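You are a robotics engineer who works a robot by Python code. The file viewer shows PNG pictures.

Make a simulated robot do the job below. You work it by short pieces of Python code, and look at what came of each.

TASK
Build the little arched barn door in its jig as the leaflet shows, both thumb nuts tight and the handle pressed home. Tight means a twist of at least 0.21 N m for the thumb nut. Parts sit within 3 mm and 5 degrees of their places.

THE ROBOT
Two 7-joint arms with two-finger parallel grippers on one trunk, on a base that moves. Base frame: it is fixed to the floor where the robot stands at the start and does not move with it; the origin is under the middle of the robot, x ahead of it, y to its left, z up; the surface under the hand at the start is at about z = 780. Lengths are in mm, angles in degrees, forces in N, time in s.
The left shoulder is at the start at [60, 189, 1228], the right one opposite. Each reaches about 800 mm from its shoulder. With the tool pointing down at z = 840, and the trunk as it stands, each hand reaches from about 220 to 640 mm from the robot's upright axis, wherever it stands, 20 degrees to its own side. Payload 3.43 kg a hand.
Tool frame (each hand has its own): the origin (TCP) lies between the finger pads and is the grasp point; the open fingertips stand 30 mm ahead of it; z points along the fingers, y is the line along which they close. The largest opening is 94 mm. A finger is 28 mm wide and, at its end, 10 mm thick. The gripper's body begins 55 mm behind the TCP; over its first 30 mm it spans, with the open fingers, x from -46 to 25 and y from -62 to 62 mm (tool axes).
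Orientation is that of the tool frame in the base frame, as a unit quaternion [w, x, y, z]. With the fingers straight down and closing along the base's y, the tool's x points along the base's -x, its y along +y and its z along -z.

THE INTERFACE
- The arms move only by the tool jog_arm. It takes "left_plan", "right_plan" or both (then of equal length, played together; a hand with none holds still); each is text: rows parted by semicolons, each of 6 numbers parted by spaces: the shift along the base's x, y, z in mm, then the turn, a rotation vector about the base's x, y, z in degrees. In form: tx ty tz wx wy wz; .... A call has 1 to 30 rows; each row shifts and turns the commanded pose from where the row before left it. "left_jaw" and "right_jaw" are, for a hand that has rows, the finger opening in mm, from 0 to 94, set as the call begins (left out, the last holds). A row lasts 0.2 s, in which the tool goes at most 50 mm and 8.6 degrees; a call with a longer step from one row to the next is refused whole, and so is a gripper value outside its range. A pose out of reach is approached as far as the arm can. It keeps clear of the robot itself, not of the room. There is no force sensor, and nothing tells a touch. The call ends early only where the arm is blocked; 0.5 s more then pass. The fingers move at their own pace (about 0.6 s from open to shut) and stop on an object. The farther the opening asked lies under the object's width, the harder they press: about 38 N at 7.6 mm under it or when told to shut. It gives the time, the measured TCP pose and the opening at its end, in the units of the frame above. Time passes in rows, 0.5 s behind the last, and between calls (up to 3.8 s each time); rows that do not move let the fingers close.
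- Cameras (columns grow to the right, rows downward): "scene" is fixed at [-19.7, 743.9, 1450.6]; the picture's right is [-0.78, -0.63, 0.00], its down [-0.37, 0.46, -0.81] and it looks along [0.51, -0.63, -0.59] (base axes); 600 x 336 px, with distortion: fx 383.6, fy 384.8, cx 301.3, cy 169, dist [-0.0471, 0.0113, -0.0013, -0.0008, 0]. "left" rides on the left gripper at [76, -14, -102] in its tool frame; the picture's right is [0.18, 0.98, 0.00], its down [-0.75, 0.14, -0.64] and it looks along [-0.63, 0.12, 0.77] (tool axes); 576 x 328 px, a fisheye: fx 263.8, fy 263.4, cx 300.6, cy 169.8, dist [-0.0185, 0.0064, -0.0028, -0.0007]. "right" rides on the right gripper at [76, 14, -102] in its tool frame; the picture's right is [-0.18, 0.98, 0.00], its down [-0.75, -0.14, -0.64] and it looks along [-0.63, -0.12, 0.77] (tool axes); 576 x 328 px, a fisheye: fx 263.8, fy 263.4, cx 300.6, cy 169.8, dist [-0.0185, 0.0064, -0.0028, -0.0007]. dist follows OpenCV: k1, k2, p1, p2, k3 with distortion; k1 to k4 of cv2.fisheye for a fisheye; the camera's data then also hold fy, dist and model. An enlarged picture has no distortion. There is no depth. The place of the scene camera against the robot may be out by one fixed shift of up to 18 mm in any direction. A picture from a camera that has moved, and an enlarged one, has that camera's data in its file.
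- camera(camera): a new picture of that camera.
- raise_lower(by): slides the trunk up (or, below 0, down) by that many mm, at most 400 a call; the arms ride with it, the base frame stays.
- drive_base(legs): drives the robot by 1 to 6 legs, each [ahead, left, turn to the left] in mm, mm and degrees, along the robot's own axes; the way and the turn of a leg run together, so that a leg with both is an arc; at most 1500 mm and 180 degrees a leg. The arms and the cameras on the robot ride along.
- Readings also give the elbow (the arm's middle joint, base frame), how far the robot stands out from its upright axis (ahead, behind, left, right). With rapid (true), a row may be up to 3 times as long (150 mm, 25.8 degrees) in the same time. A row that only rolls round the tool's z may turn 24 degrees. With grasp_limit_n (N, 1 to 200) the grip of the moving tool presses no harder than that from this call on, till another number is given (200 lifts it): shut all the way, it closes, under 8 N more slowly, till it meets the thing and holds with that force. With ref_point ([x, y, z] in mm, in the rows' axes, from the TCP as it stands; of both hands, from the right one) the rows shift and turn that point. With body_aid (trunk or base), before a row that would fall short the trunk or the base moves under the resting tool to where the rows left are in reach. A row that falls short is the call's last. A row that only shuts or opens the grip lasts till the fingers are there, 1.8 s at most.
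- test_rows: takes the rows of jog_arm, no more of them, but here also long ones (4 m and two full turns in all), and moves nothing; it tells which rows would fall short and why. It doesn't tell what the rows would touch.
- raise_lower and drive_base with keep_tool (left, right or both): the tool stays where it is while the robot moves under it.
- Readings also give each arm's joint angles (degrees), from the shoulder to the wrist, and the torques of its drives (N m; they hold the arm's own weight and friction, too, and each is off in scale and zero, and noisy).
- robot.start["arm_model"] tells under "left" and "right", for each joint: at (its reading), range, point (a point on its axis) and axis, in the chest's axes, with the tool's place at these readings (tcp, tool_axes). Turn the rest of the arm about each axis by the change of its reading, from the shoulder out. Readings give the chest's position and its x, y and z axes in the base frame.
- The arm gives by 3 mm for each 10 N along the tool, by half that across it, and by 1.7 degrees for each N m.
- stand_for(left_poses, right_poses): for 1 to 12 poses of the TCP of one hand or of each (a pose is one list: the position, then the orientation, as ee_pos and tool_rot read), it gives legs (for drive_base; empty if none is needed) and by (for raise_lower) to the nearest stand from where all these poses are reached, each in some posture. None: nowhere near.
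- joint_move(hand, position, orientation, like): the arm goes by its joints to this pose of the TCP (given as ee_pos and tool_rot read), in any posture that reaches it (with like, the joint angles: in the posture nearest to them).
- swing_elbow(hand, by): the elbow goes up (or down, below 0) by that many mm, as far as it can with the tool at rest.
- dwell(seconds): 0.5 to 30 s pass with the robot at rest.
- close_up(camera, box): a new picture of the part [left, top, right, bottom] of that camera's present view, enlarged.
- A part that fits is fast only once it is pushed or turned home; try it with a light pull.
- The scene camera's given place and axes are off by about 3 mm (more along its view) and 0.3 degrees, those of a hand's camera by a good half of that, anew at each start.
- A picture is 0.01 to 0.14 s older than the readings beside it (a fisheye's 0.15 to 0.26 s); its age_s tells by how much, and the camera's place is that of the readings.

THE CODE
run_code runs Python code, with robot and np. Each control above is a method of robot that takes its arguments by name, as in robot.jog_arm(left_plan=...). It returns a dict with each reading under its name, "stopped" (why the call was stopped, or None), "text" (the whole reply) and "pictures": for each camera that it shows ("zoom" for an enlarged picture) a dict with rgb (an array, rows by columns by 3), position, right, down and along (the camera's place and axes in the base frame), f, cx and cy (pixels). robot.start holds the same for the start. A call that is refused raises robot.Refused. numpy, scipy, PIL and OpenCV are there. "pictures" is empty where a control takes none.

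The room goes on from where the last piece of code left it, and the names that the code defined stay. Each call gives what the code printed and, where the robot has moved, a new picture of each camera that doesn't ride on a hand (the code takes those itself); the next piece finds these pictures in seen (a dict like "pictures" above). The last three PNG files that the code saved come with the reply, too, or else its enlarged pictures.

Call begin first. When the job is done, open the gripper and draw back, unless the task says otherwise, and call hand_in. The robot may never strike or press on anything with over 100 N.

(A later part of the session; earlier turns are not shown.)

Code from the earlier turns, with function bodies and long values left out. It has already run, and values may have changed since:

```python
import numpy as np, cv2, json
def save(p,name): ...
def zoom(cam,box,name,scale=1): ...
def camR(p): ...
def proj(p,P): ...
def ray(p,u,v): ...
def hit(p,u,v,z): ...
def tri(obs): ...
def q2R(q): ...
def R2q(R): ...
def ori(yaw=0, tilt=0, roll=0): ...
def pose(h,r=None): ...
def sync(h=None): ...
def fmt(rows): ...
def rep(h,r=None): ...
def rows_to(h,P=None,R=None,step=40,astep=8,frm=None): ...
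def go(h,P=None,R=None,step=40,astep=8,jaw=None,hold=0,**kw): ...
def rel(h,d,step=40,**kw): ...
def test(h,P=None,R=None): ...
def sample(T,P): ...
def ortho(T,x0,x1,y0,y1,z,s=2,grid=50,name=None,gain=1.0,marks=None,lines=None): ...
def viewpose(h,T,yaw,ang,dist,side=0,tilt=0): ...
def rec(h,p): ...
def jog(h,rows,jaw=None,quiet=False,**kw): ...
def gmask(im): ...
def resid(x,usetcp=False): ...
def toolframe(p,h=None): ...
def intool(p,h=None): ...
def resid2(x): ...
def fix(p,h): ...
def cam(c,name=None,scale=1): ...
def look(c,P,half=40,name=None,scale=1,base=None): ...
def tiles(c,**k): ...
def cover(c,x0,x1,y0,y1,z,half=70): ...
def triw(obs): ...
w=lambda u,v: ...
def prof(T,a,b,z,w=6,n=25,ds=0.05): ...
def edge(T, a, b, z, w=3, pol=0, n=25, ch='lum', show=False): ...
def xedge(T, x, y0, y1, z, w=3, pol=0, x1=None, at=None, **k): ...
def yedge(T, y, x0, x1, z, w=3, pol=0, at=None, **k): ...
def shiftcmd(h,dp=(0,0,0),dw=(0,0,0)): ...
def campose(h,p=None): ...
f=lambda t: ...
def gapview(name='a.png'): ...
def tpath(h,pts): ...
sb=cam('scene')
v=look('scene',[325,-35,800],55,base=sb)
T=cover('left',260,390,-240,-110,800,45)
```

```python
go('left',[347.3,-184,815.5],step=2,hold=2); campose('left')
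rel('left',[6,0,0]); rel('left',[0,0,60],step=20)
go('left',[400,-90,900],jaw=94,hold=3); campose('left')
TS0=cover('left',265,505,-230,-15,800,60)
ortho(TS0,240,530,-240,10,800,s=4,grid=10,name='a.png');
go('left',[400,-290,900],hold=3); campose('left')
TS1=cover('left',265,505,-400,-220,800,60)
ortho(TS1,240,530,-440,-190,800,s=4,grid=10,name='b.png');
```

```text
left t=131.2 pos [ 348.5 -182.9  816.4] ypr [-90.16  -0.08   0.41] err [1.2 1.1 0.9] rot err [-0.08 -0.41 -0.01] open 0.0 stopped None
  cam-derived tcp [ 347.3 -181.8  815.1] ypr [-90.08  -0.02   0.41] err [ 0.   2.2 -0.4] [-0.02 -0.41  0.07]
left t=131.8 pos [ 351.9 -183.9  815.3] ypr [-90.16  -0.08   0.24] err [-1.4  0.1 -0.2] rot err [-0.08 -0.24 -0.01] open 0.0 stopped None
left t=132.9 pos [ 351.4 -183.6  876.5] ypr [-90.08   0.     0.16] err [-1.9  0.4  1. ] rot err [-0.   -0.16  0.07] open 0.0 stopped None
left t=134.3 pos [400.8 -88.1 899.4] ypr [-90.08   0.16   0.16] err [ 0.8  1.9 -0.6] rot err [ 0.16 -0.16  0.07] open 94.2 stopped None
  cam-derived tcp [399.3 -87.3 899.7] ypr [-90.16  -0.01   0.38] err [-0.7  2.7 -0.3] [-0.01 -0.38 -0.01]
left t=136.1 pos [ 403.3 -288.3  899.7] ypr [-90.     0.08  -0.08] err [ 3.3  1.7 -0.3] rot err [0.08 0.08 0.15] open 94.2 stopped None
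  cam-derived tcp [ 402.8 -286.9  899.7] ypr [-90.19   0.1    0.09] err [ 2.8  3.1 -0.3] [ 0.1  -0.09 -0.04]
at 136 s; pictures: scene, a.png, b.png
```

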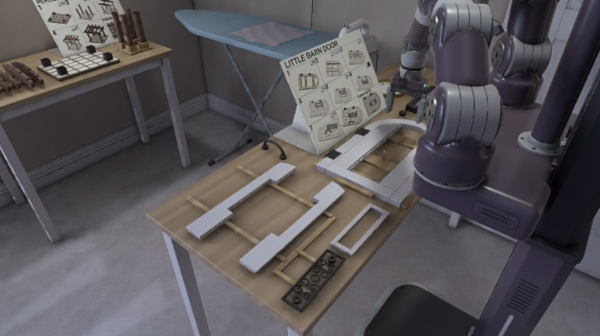

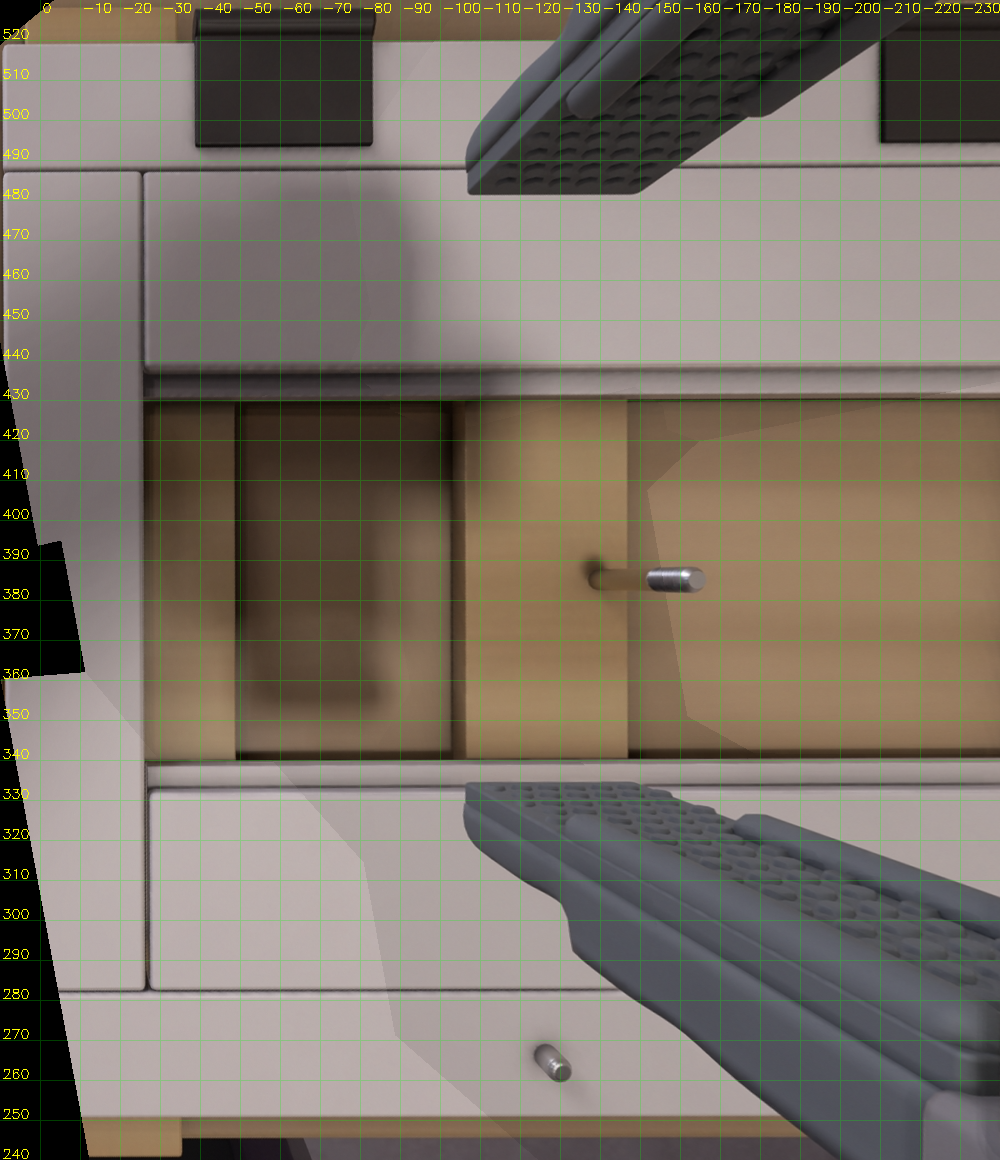

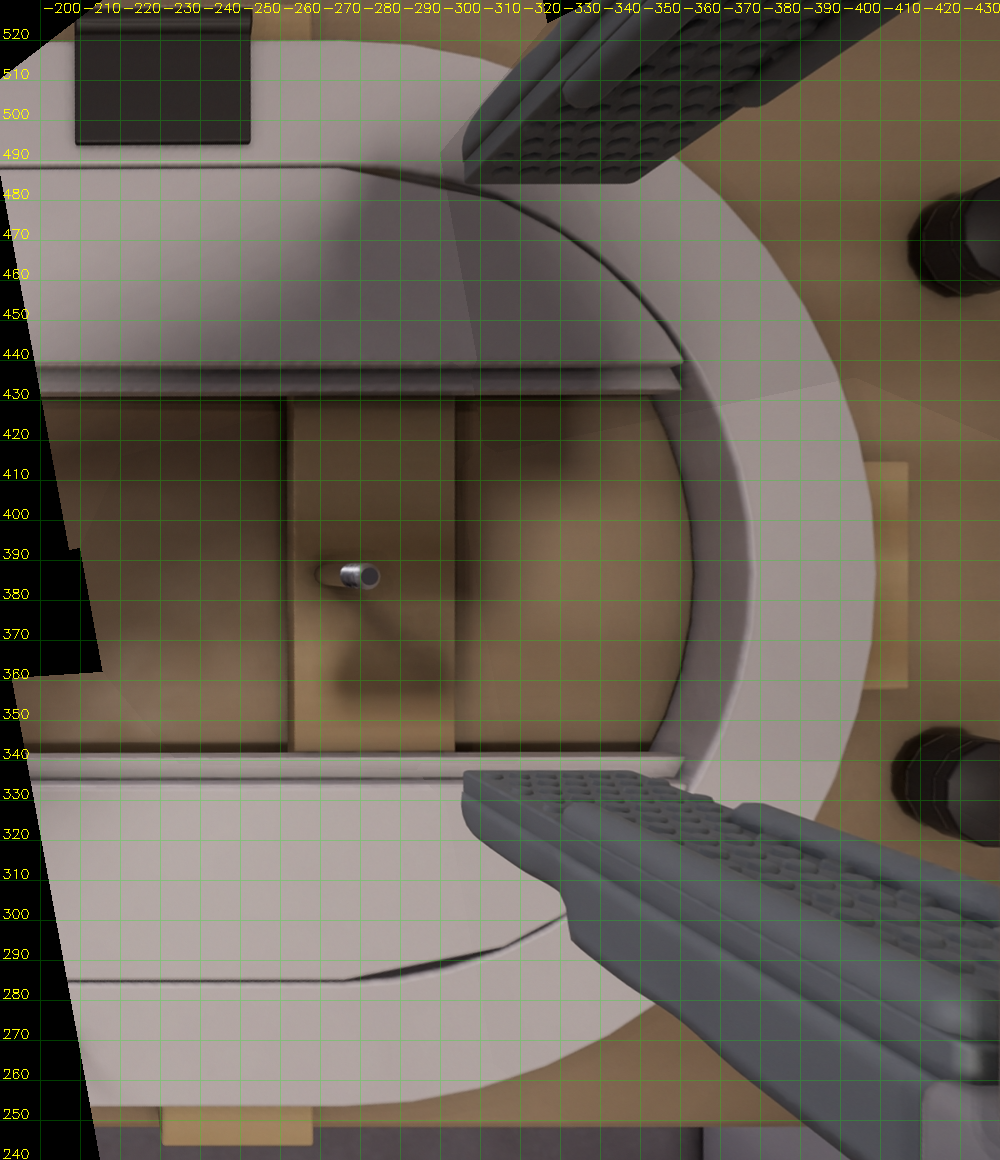

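```python
shiftcmd('left',(0,0.8,0))
go('left',[430,50,900],jaw=94); go('left',[580,345,890],ori(-90),hold=3); campose('left')
TB=cover('left',550,615,240,420,802,45)
ortho(TB,530,640,220,430,802,s=6,grid=10,name='a.png')
T=TB;z=802
print('end',f(yedge(T,408,562,603,z,3,-1)),'far',f(xedge(T,607.5,400,345,z,3,-1)),'near',f(xedge(T,557,400,345,z,3,1)),'notch end',f(yedge(T,304.5,560,575,z,3,1)),'notch side',f(xedge(T,578,295,250,z,3,1)))
go('left',[580,120,890],hold=3); campose('left')
TB2=cover('left',550,615,45,190,802,45); T=TB2
ortho(TB2,530,640,20,230,802,s=6,grid=10,name='b.png')
print('notch end',f(yedge(T,145,560,575,z,3,-1)))
```

```text
left t=138.4 pos [428.6  49.1 900.1] ypr [-90.08  -0.32   0.  ] err [-1.4 -0.9  0.1] rot err [-0.32  0.    0.07] open 94.2 stopped None
left t=141.6 pos [579.7 344.1 889. ] ypr [-90.16   0.16  -0.  ] err [-0.3 -0.9 -1. ] rot err [ 0.16  0.   -0.16] open 94.2 stopped None
  cam-derived tcp [577.9 344.1 889.2] ypr [-90.22   0.     0.01] err [-2.1 -0.9 -0.8] [ 0.   -0.01 -0.22]
end (408.28, 0.11, 0.01) far (606.26, 0.17, 0.02) near (555.3, 0.14, 0.02) notch end (303.9, 0.0, 0.0) notch side (576.37, 0.12, 0.02)
left t=143.5 pos [578.2 117.7 890.9] ypr [-90.16   0.16  -0.  ] err [-1.8 -2.3  0.9] rot err [ 0.16  0.   -0.16] open 94.2 stopped None
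  cam-derived tcp [578.1 118.1 891.9] ypr [-90.23   0.11  -0.06] err [-1.9 -1.9  1.9] [ 0.11  0.06 -0.23]
notch end (147.47, 0.06, 0.02)
at 144 s; pictures: scene, a.png, b.png
```

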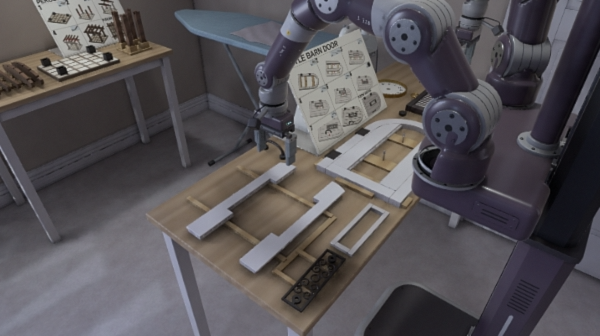

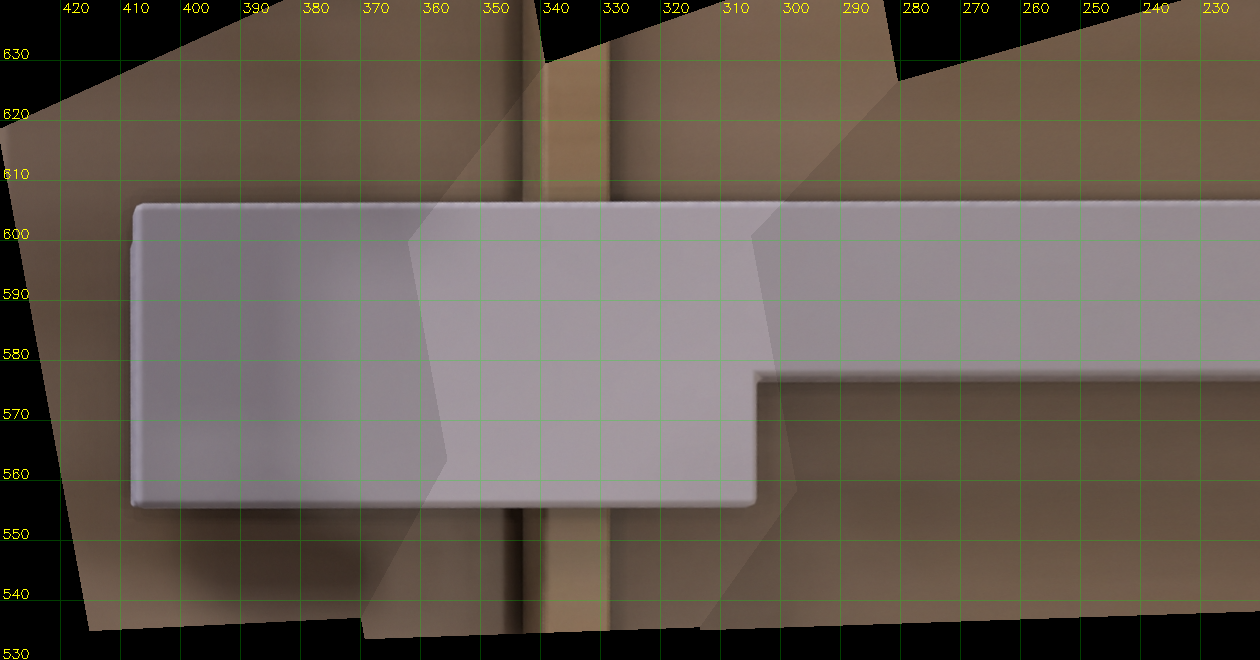

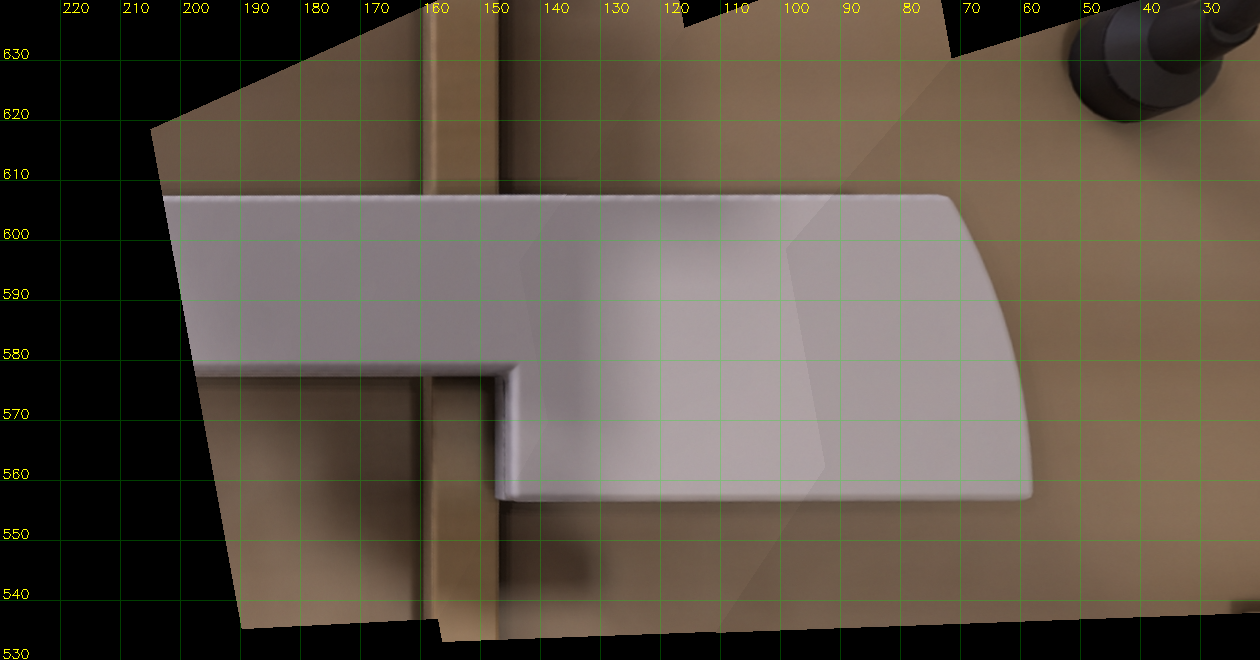

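```python
go('left',[593.5,239,870],ori(-89.7),jaw=46)
go('left',[593.5,239,838],hold=3); campose('left')
T=cover('left',555,625,190,310,802,40); z=802
print('far',f(xedge(T,607,305,265,z,3,-1,at=238)),'notch side',f(xedge(T,577.5,295,265,z,3,1,at=238)),'notch end',f(yedge(T,303.5,560,575,z,3,1)))
ortho(T,540,640,160,330,802,s=6,grid=10,name='a.png');
```

```text
left t=144.9 pos [594.5 237.  869.5] ypr [-89.84  -0.32   0.16] err [ 1.  -2.  -0.5] rot err [-0.32 -0.16 -0.14] open 46.5 stopped None
left t=145.7 pos [593.2 236.8 839. ] ypr [-89.84  -0.16   0.16] err [-0.3 -2.2  1. ] rot err [-0.16 -0.16 -0.14] open 46.5 stopped None
  cam-derived tcp [592.7 237.9 840.1] ypr [-89.97  -0.21   0.33] err [-0.8 -1.1  2.1] [-0.21 -0.33 -0.27]
far (606.77, 0.17, 0.02) notch side (577.1, 0.08, 0.02) notch end (303.42, -0.05, 0.02)
at 146 s; pictures: scene, a.png
```

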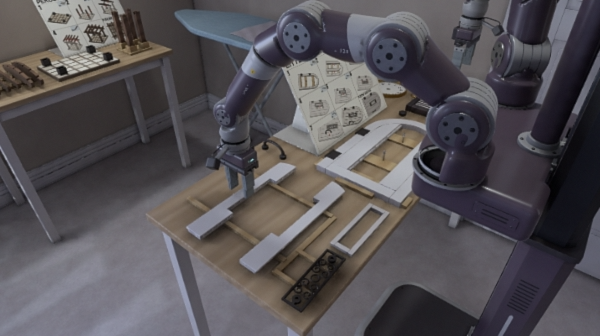

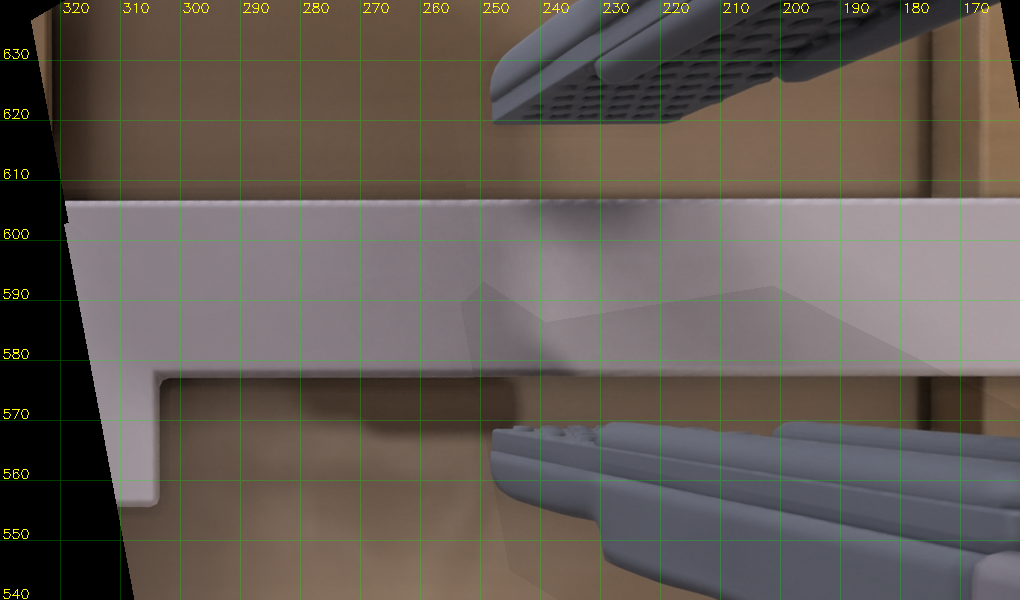

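```python
go('left',[592.8,239,826],step=4,hold=3); campose('left')
jog('left',[[0]*6]*5,jaw=20); campose('left')
def toolview(h,x0,x1,y0,y1,z,s=10,grid=5,name=None,half=25,gain=1.0):
    # top view in hand axes, as if the hand stood at yaw -90: up = tool y, left = tool x, z measured up from the TCP
    b=cam(h); O,Rt=b['O'],b['Rt']; M=np.array([[0,1,0],[1,0,0],[0,0,-1.]])
    T=[]
    nx=max(1,int(np.ceil((x1-x0)/(1.5*half)))); ny=max(1,int(np.ceil((y1-y0)/(1.5*half))))
    for i in range(nx):
        for j in range(ny):
            Pl=np.array([x0+(i+.5)*(x1-x0)/nx,y0+(j+.5)*(y1-y0)/ny,z])
            try: v=look(h,O+Rt@(M@Pl),half,base=b)
            except robot.Refused: continue
            q=dict(v); A=M@v['Rt'].T; q['position']=A@(v['position']-v['O'])
            for k in ('right','down','along'): q[k]=A@v[k]
            T.append(q)
    if name: ortho(T,x0,x1,y0,y1,z,s=s,grid=grid,name=name,gain=gain)
    return T
TT=toolview('left',-45,35,-30,80,-25.5,s=10,grid=10,name='a.png',gain=1.3)
```

```text
left t=147.2 pos [592.9 237.6 826.4] ypr [-89.84  -0.16   0.16] err [ 0.1 -1.4  0.4] rot err [-0.16 -0.16 -0.14] open 46.5 stopped None
  cam-derived tcp [592.6 239.7 826.5] ypr [-89.89  -0.21   0.29] err [-0.2  0.7  0.5] [-0.21 -0.29 -0.19]
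left t=148.6 pos [592.7 237.8 826.5] ypr [-89.6   -0.     0.16] err [-0.1 -1.2  0.5] rot err [ 0.   -0.16  0.1 ] open 29.0 stopped None
  cam-derived tcp [591.7 237.6 827.8] ypr [-89.61  -0.11   0.19] err [-1.1 -1.4  1.8] [-0.11 -0.19  0.09]
at 149 s; pictures: scene, a.png
```

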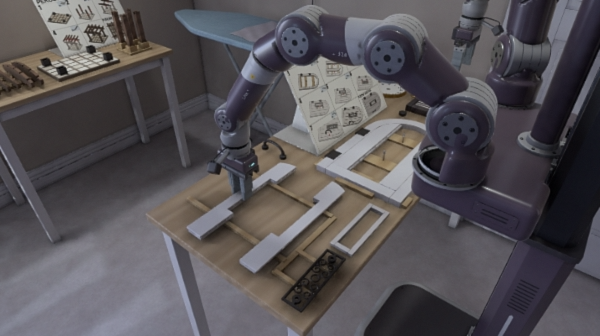

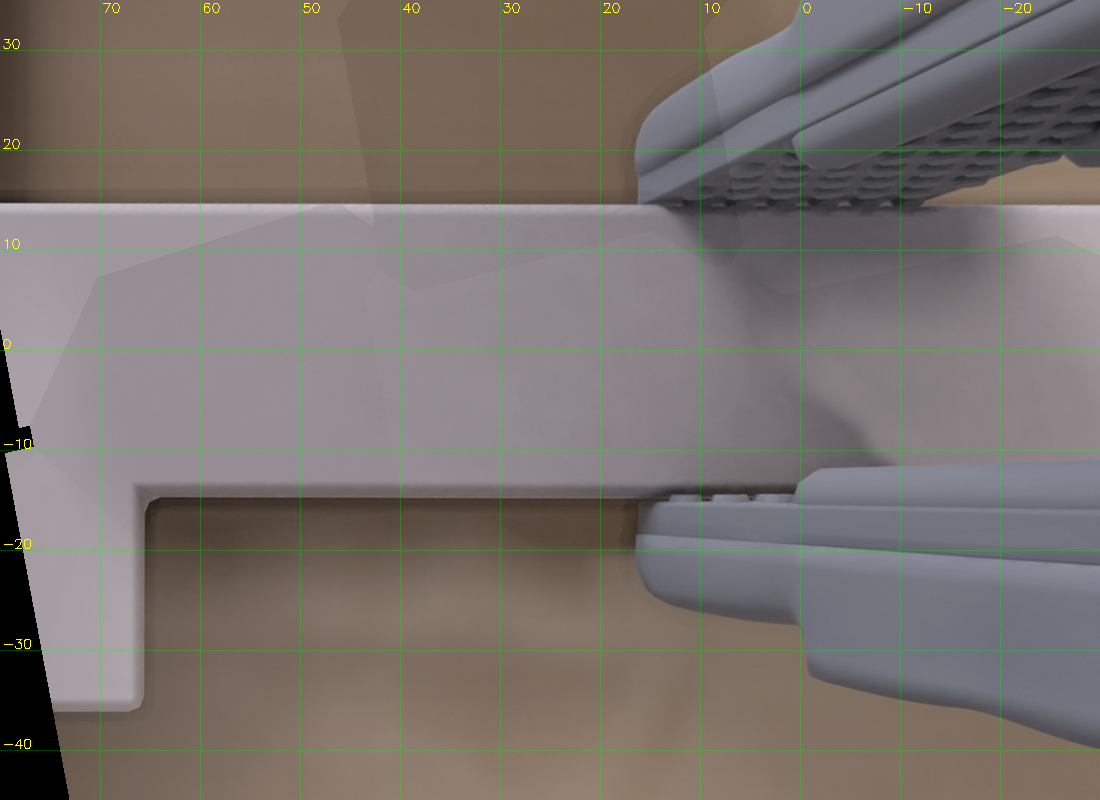

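```python
rel('left',[0,0,45],step=8,hold=1)
go('left',[450,200,880],ori(-89.8),step=22)
go('left',[422,-197,878],step=25,hold=1)
go('left',[421,-197,846],step=8,hold=3); campose('left')
TT=toolview('left',-60,50,-50,80,-25,s=8,grid=10,name='a.png',half=35)
T=cover('left',370,460,-250,-120,800,35)
ortho(T,360,470,-260,-110,800,s=7,grid=10,name='b.png');
sb=cam('scene'); v=look('scene',[410,-40,805],55,'c.png',2,base=sb);
```

```text
left t=150.2 pos [593.2 235.6 871.8] ypr [-89.6   -0.     0.16] err [ 0.4 -3.4  0.8] rot err [ 0.   -0.16  0.1 ] open 28.9 stopped None
left t=152.1 pos [448.6 196.9 882.5] ypr [-89.6   -0.     0.16] err [-1.4 -3.1  2.5] rot err [ 0.   -0.16  0.2 ] open 28.9 stopped None
left t=155.8 pos [ 421.6 -200.1  877.3] ypr [-89.6   -0.08   0.08] err [-0.4 -3.1 -0.7] rot err [-0.08 -0.08  0.2 ] open 28.9 stopped None
left t=158.3 pos [ 419.4 -198.4  844.5] ypr [-89.6   -0.     0.16] err [-1.6 -1.4 -1.5] rot err [ 0.   -0.16  0.2 ] open 28.9 stopped None
  cam-derived tcp [ 419.6 -196.8  845.6] ypr [-89.62  -0.19   0.31] err [-1.4  0.2 -0.4] [-0.19 -0.32  0.18]
at 158 s; pictures: scene, a.png, b.png, c.png
```

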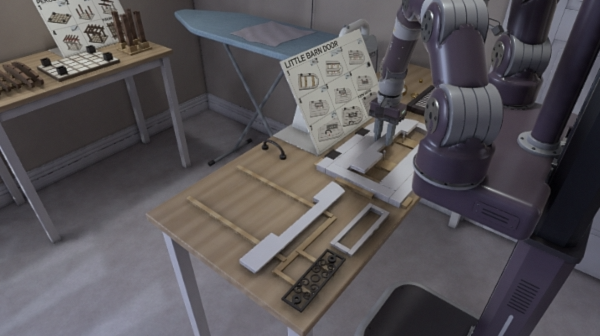

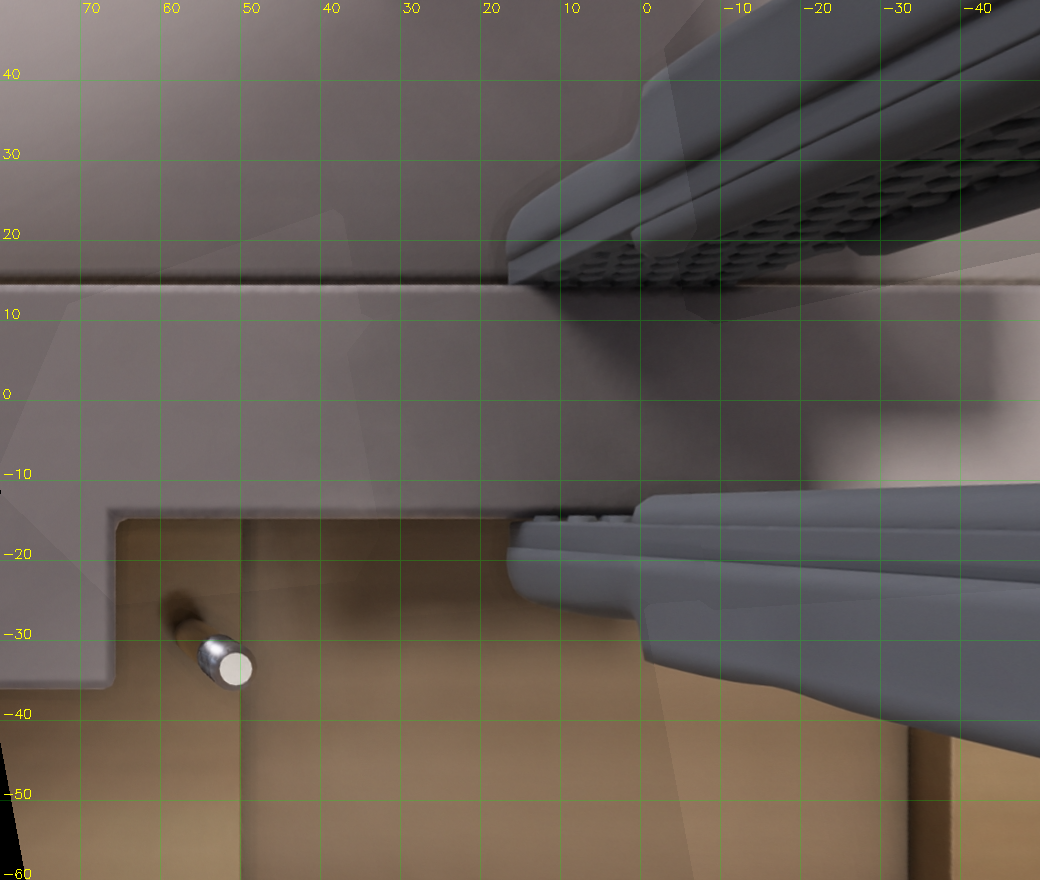

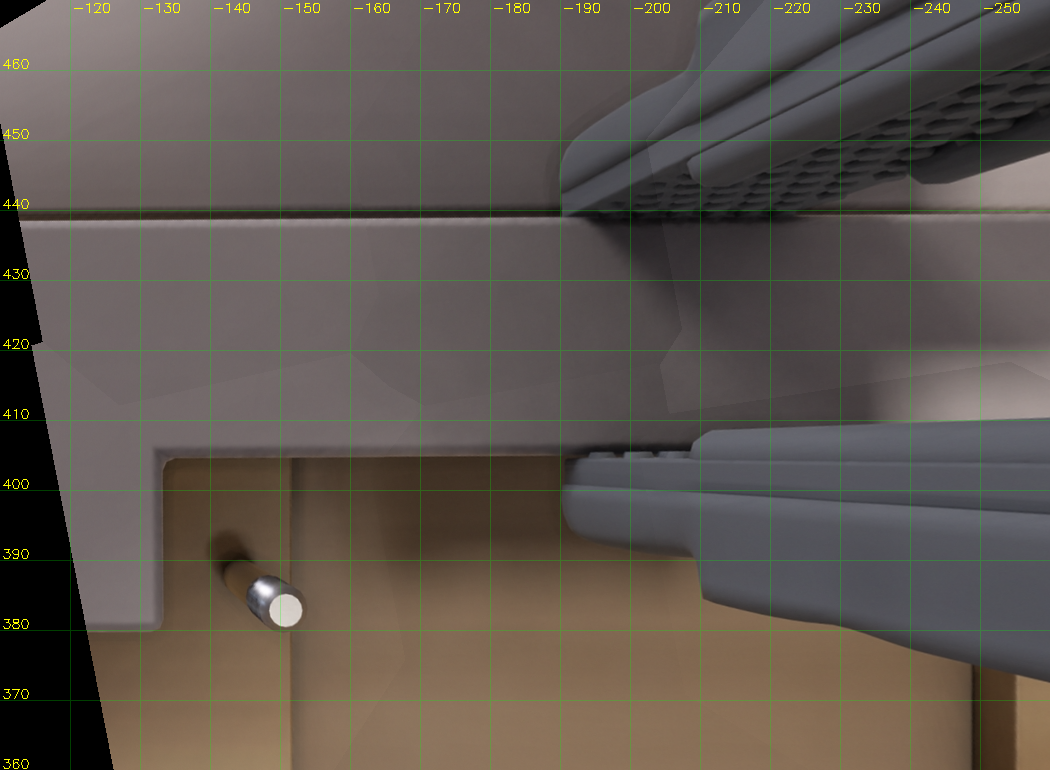

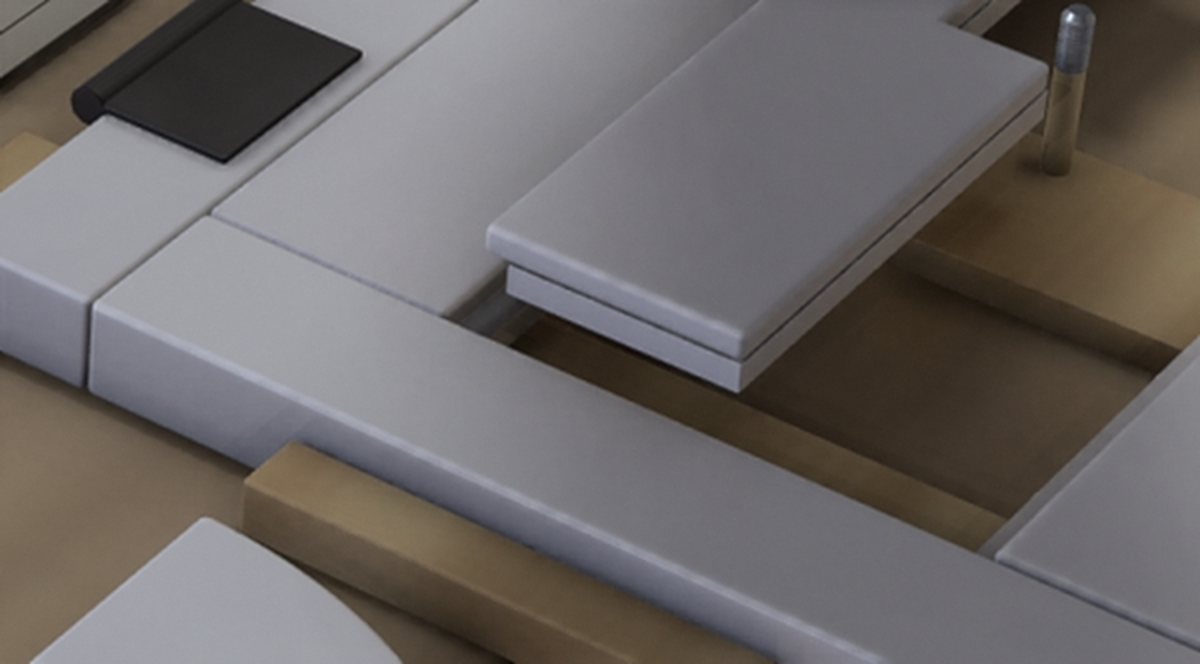

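```python
print('C edge',f(xedge(T,439.6,-118,-185,800,0.9,1,x1=439.7)),'held',f(xedge(T,438.5,-118,-185,800,1.0,-1,x1=439)))
go('left',[423.6,-196,839],ori(-90.0),step=3,hold=3); campose('left')
def studtop(TT,X,Y,z,r=4.5,s=20,name=None):
    return ortho(TT,X-r,X+r,Y-r,Y+r,z,s=s,grid=1,name=name)
TT=toolview('left',-60,50,-50,80,-25,s=8,grid=10,name='a.png',half=35)
zz=822-pose('left')[0][2]
ortho(TT,-45,-20,40,72,zz,s=25,grid=5,name='b.png'); print(zz)
sb=cam('scene'); v=look('scene',[410,-40,805],55,'c.png',2,base=sb);
```

```text
C edge (439.89, 0.38, 0.04) held (438.77, 0.39, 0.02)
left t=159.6 pos [ 423.7 -197.4  838.6] ypr [-90.16   0.     0.  ] err [ 0.1 -1.4 -0.4] rot err [-0.   -0.   -0.16] open 28.9 stopped None
  cam-derived tcp [ 421.9 -196.8  840.2] ypr [-90.15   0.02   0.11] err [-1.7 -0.8  1.2] [ 0.02 -0.11 -0.15]
-16.600000000000023
at 160 s; pictures: scene, a.png, b.png, c.png
```

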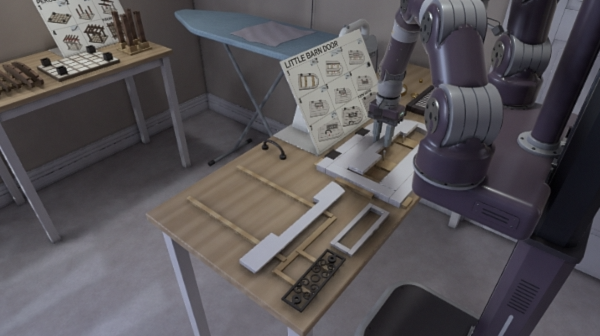

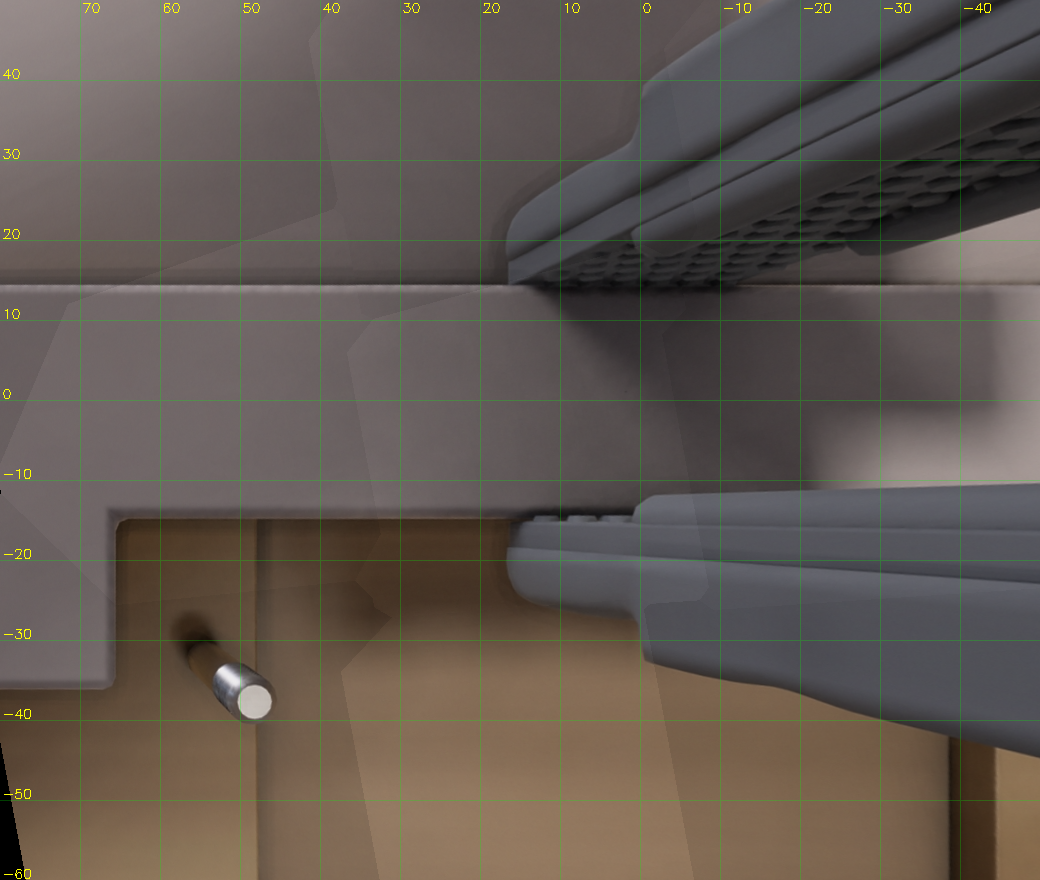

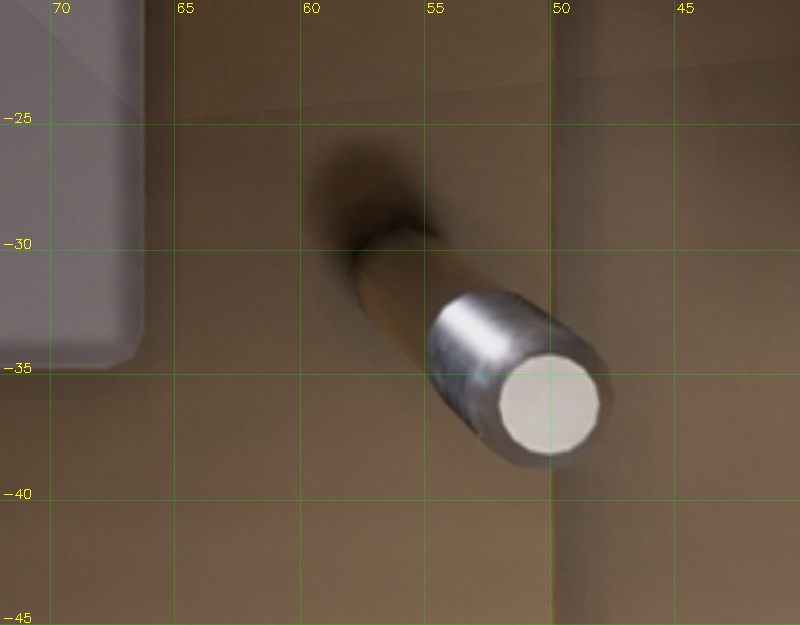

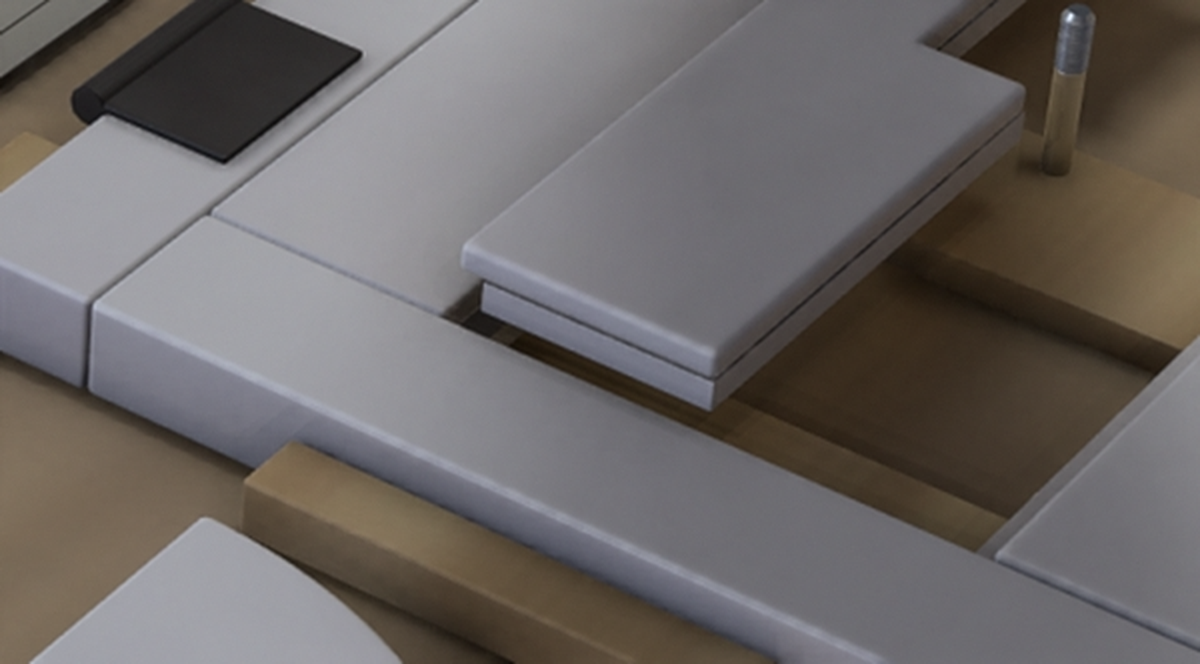

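```python
go('left',[423.6,-196,838],ori(-89.7),hold=1)
go('left',[423.6,-196,831],step=2,hold=3); campose('left')
TT=toolview('left',-60,50,-50,80,-25,s=8,grid=10,name='a.png',half=35)
zz=822-pose('left')[0][2]
ortho(TT,-45,-20,40,72,zz,s=25,grid=5,name='b.png'); print(zz)
sb=cam('scene'); v=look('scene',[410,-40,805],55,'c.png',2,base=sb);
```

```text
left t=160.1 pos [ 422.7 -197.8  838.8] ypr [-89.51   0.16   0.  ] err [-0.9 -1.8  0.8] rot err [0.16 0.   0.19] open 28.9 stopped None
left t=161.6 pos [ 422.  -197.1  831.8] ypr [-89.51  -0.49  -0.  ] err [-1.6 -1.1  0.8] rot err [-0.49 -0.    0.19] open 28.9 stopped None
  cam-derived tcp [ 420.6 -196.6  832.3] ypr [-89.6   -0.5    0.08] err [-3.  -0.6  1.3] [-0.5  -0.09  0.1 ]
-9.799999999999955
at 162 s; pictures: scene, a.png, b.png, c.png
```

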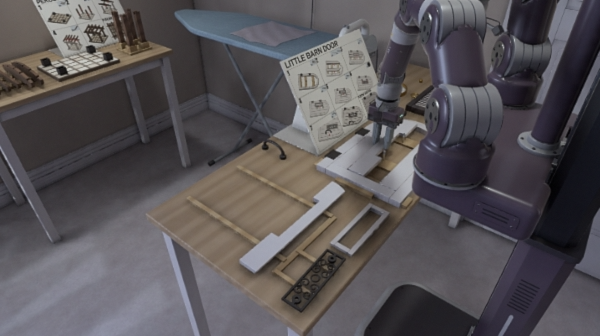

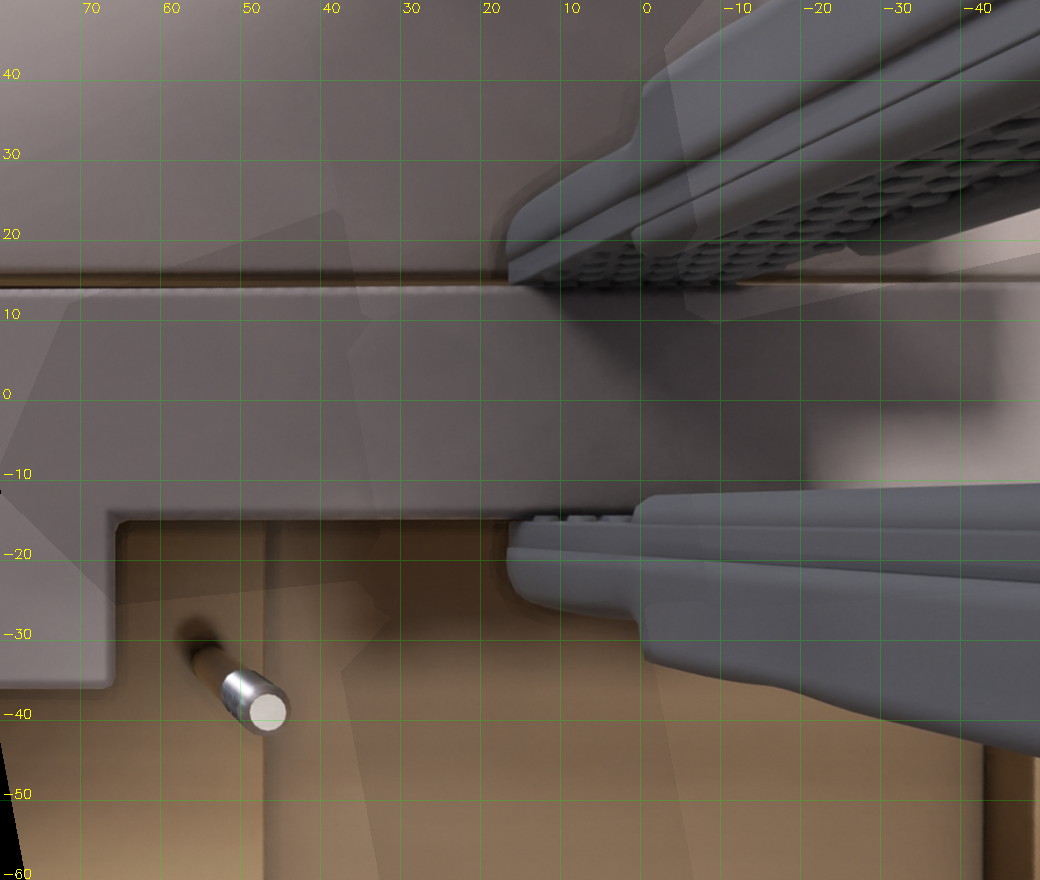

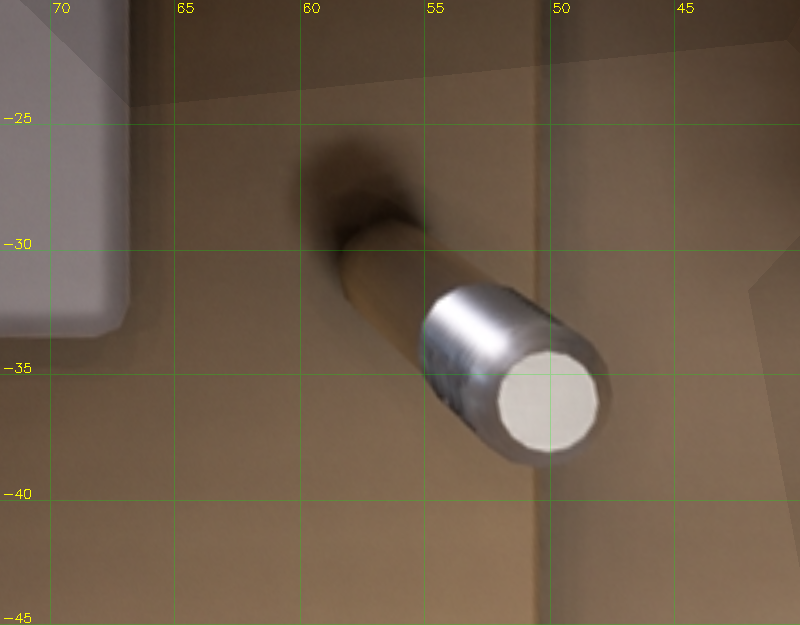

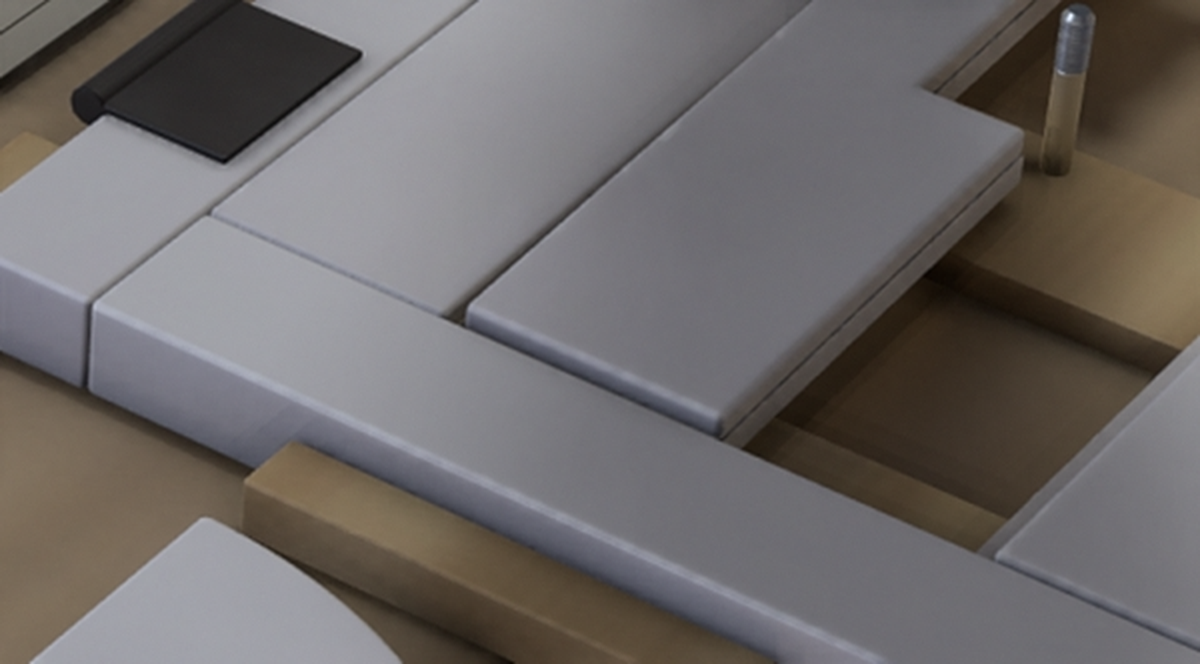

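```python
sb=cam('scene'); v=look('scene',[410,-360,805],55,'a.png',2,base=sb);
v=look('scene',[410,-40,805],55,base=sb); ortho(v,360,470,-80,10,800,s=9,grid=10,name='b.png')
print(pose('right')[0]); cam('right','c.png',2);
```

```text
[ 329.3 -513.1 1007.7]
at 162 s; pictures: a.png, b.png, c.png
```

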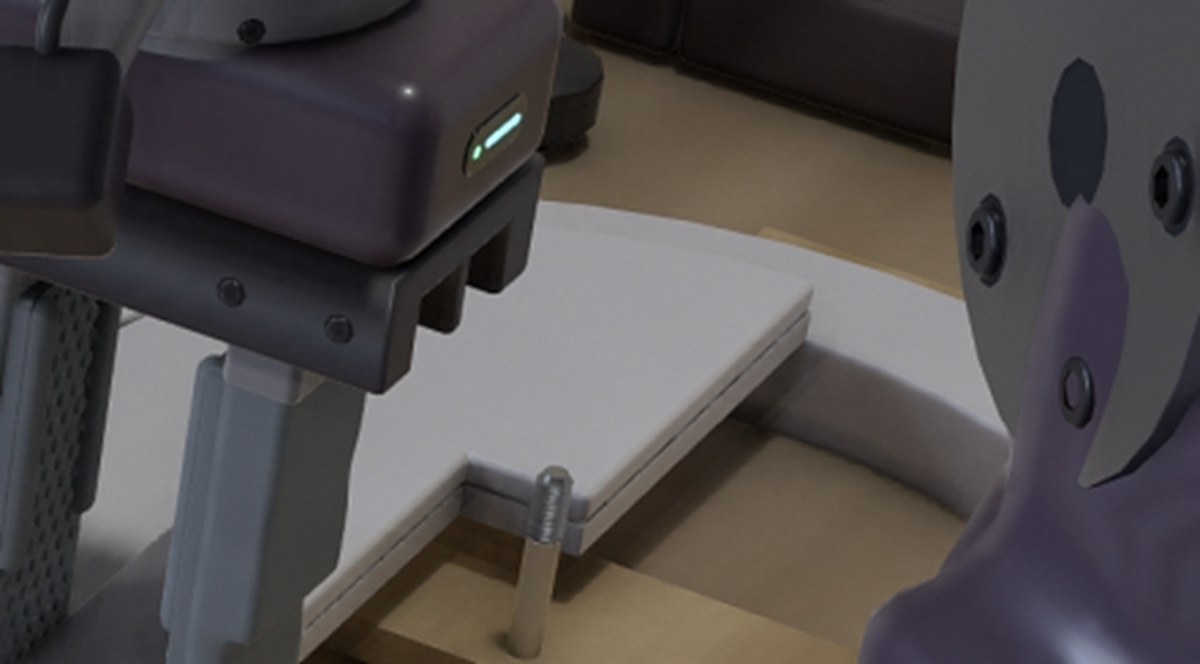

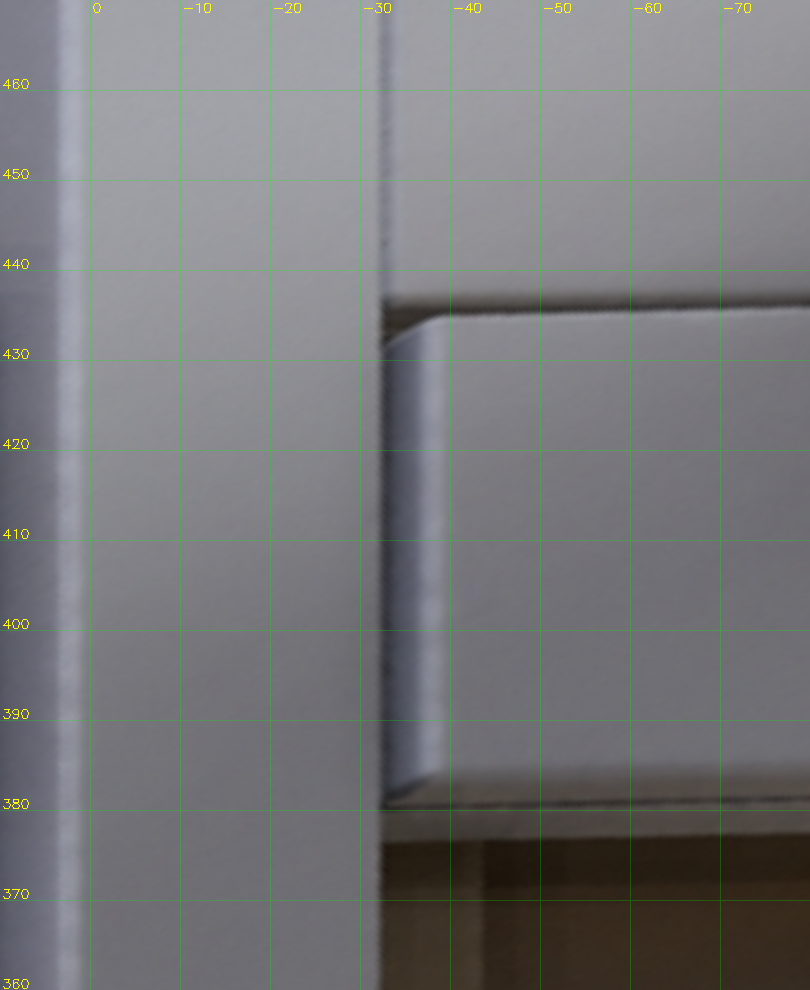

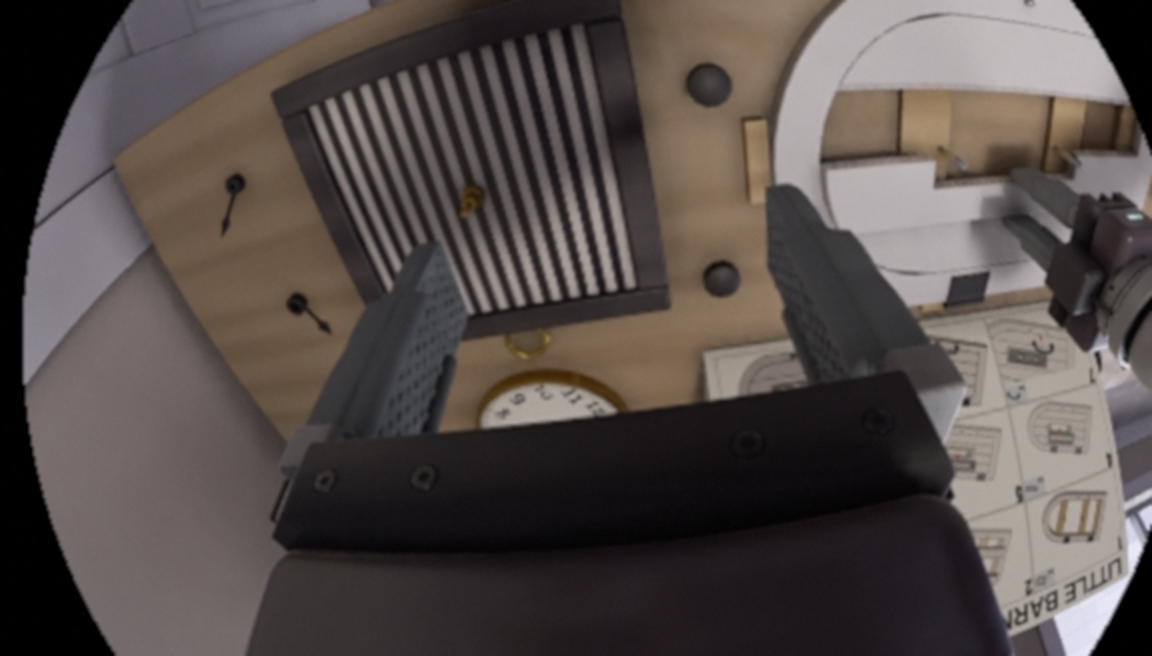

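```python
sync('right')
go('right',[410,-410,940],ori(0),hold=3)
def tipview(name='a.png',z=800):
    T=cover('right',330,450,-400,-340,z,35)
    ortho(T,325,455,-410,-320,z,s=8,grid=10,name=name,gain=1.0); return T
T=tipview(); print(T[0]['position'])
look('right',[410,-374,803],32,'b.png',1.6);
```

```text
right t=163.9 pos [ 408.  -407.2  942.5] ypr [0.11 0.23 0.11] err [-2.   2.8  2.5] rot err [0.11 0.23 0.11] open 94.1 stopped None
[ 330.8 -392.5 1045.3]
at 164 s; pictures: scene, a.png, b.png
```

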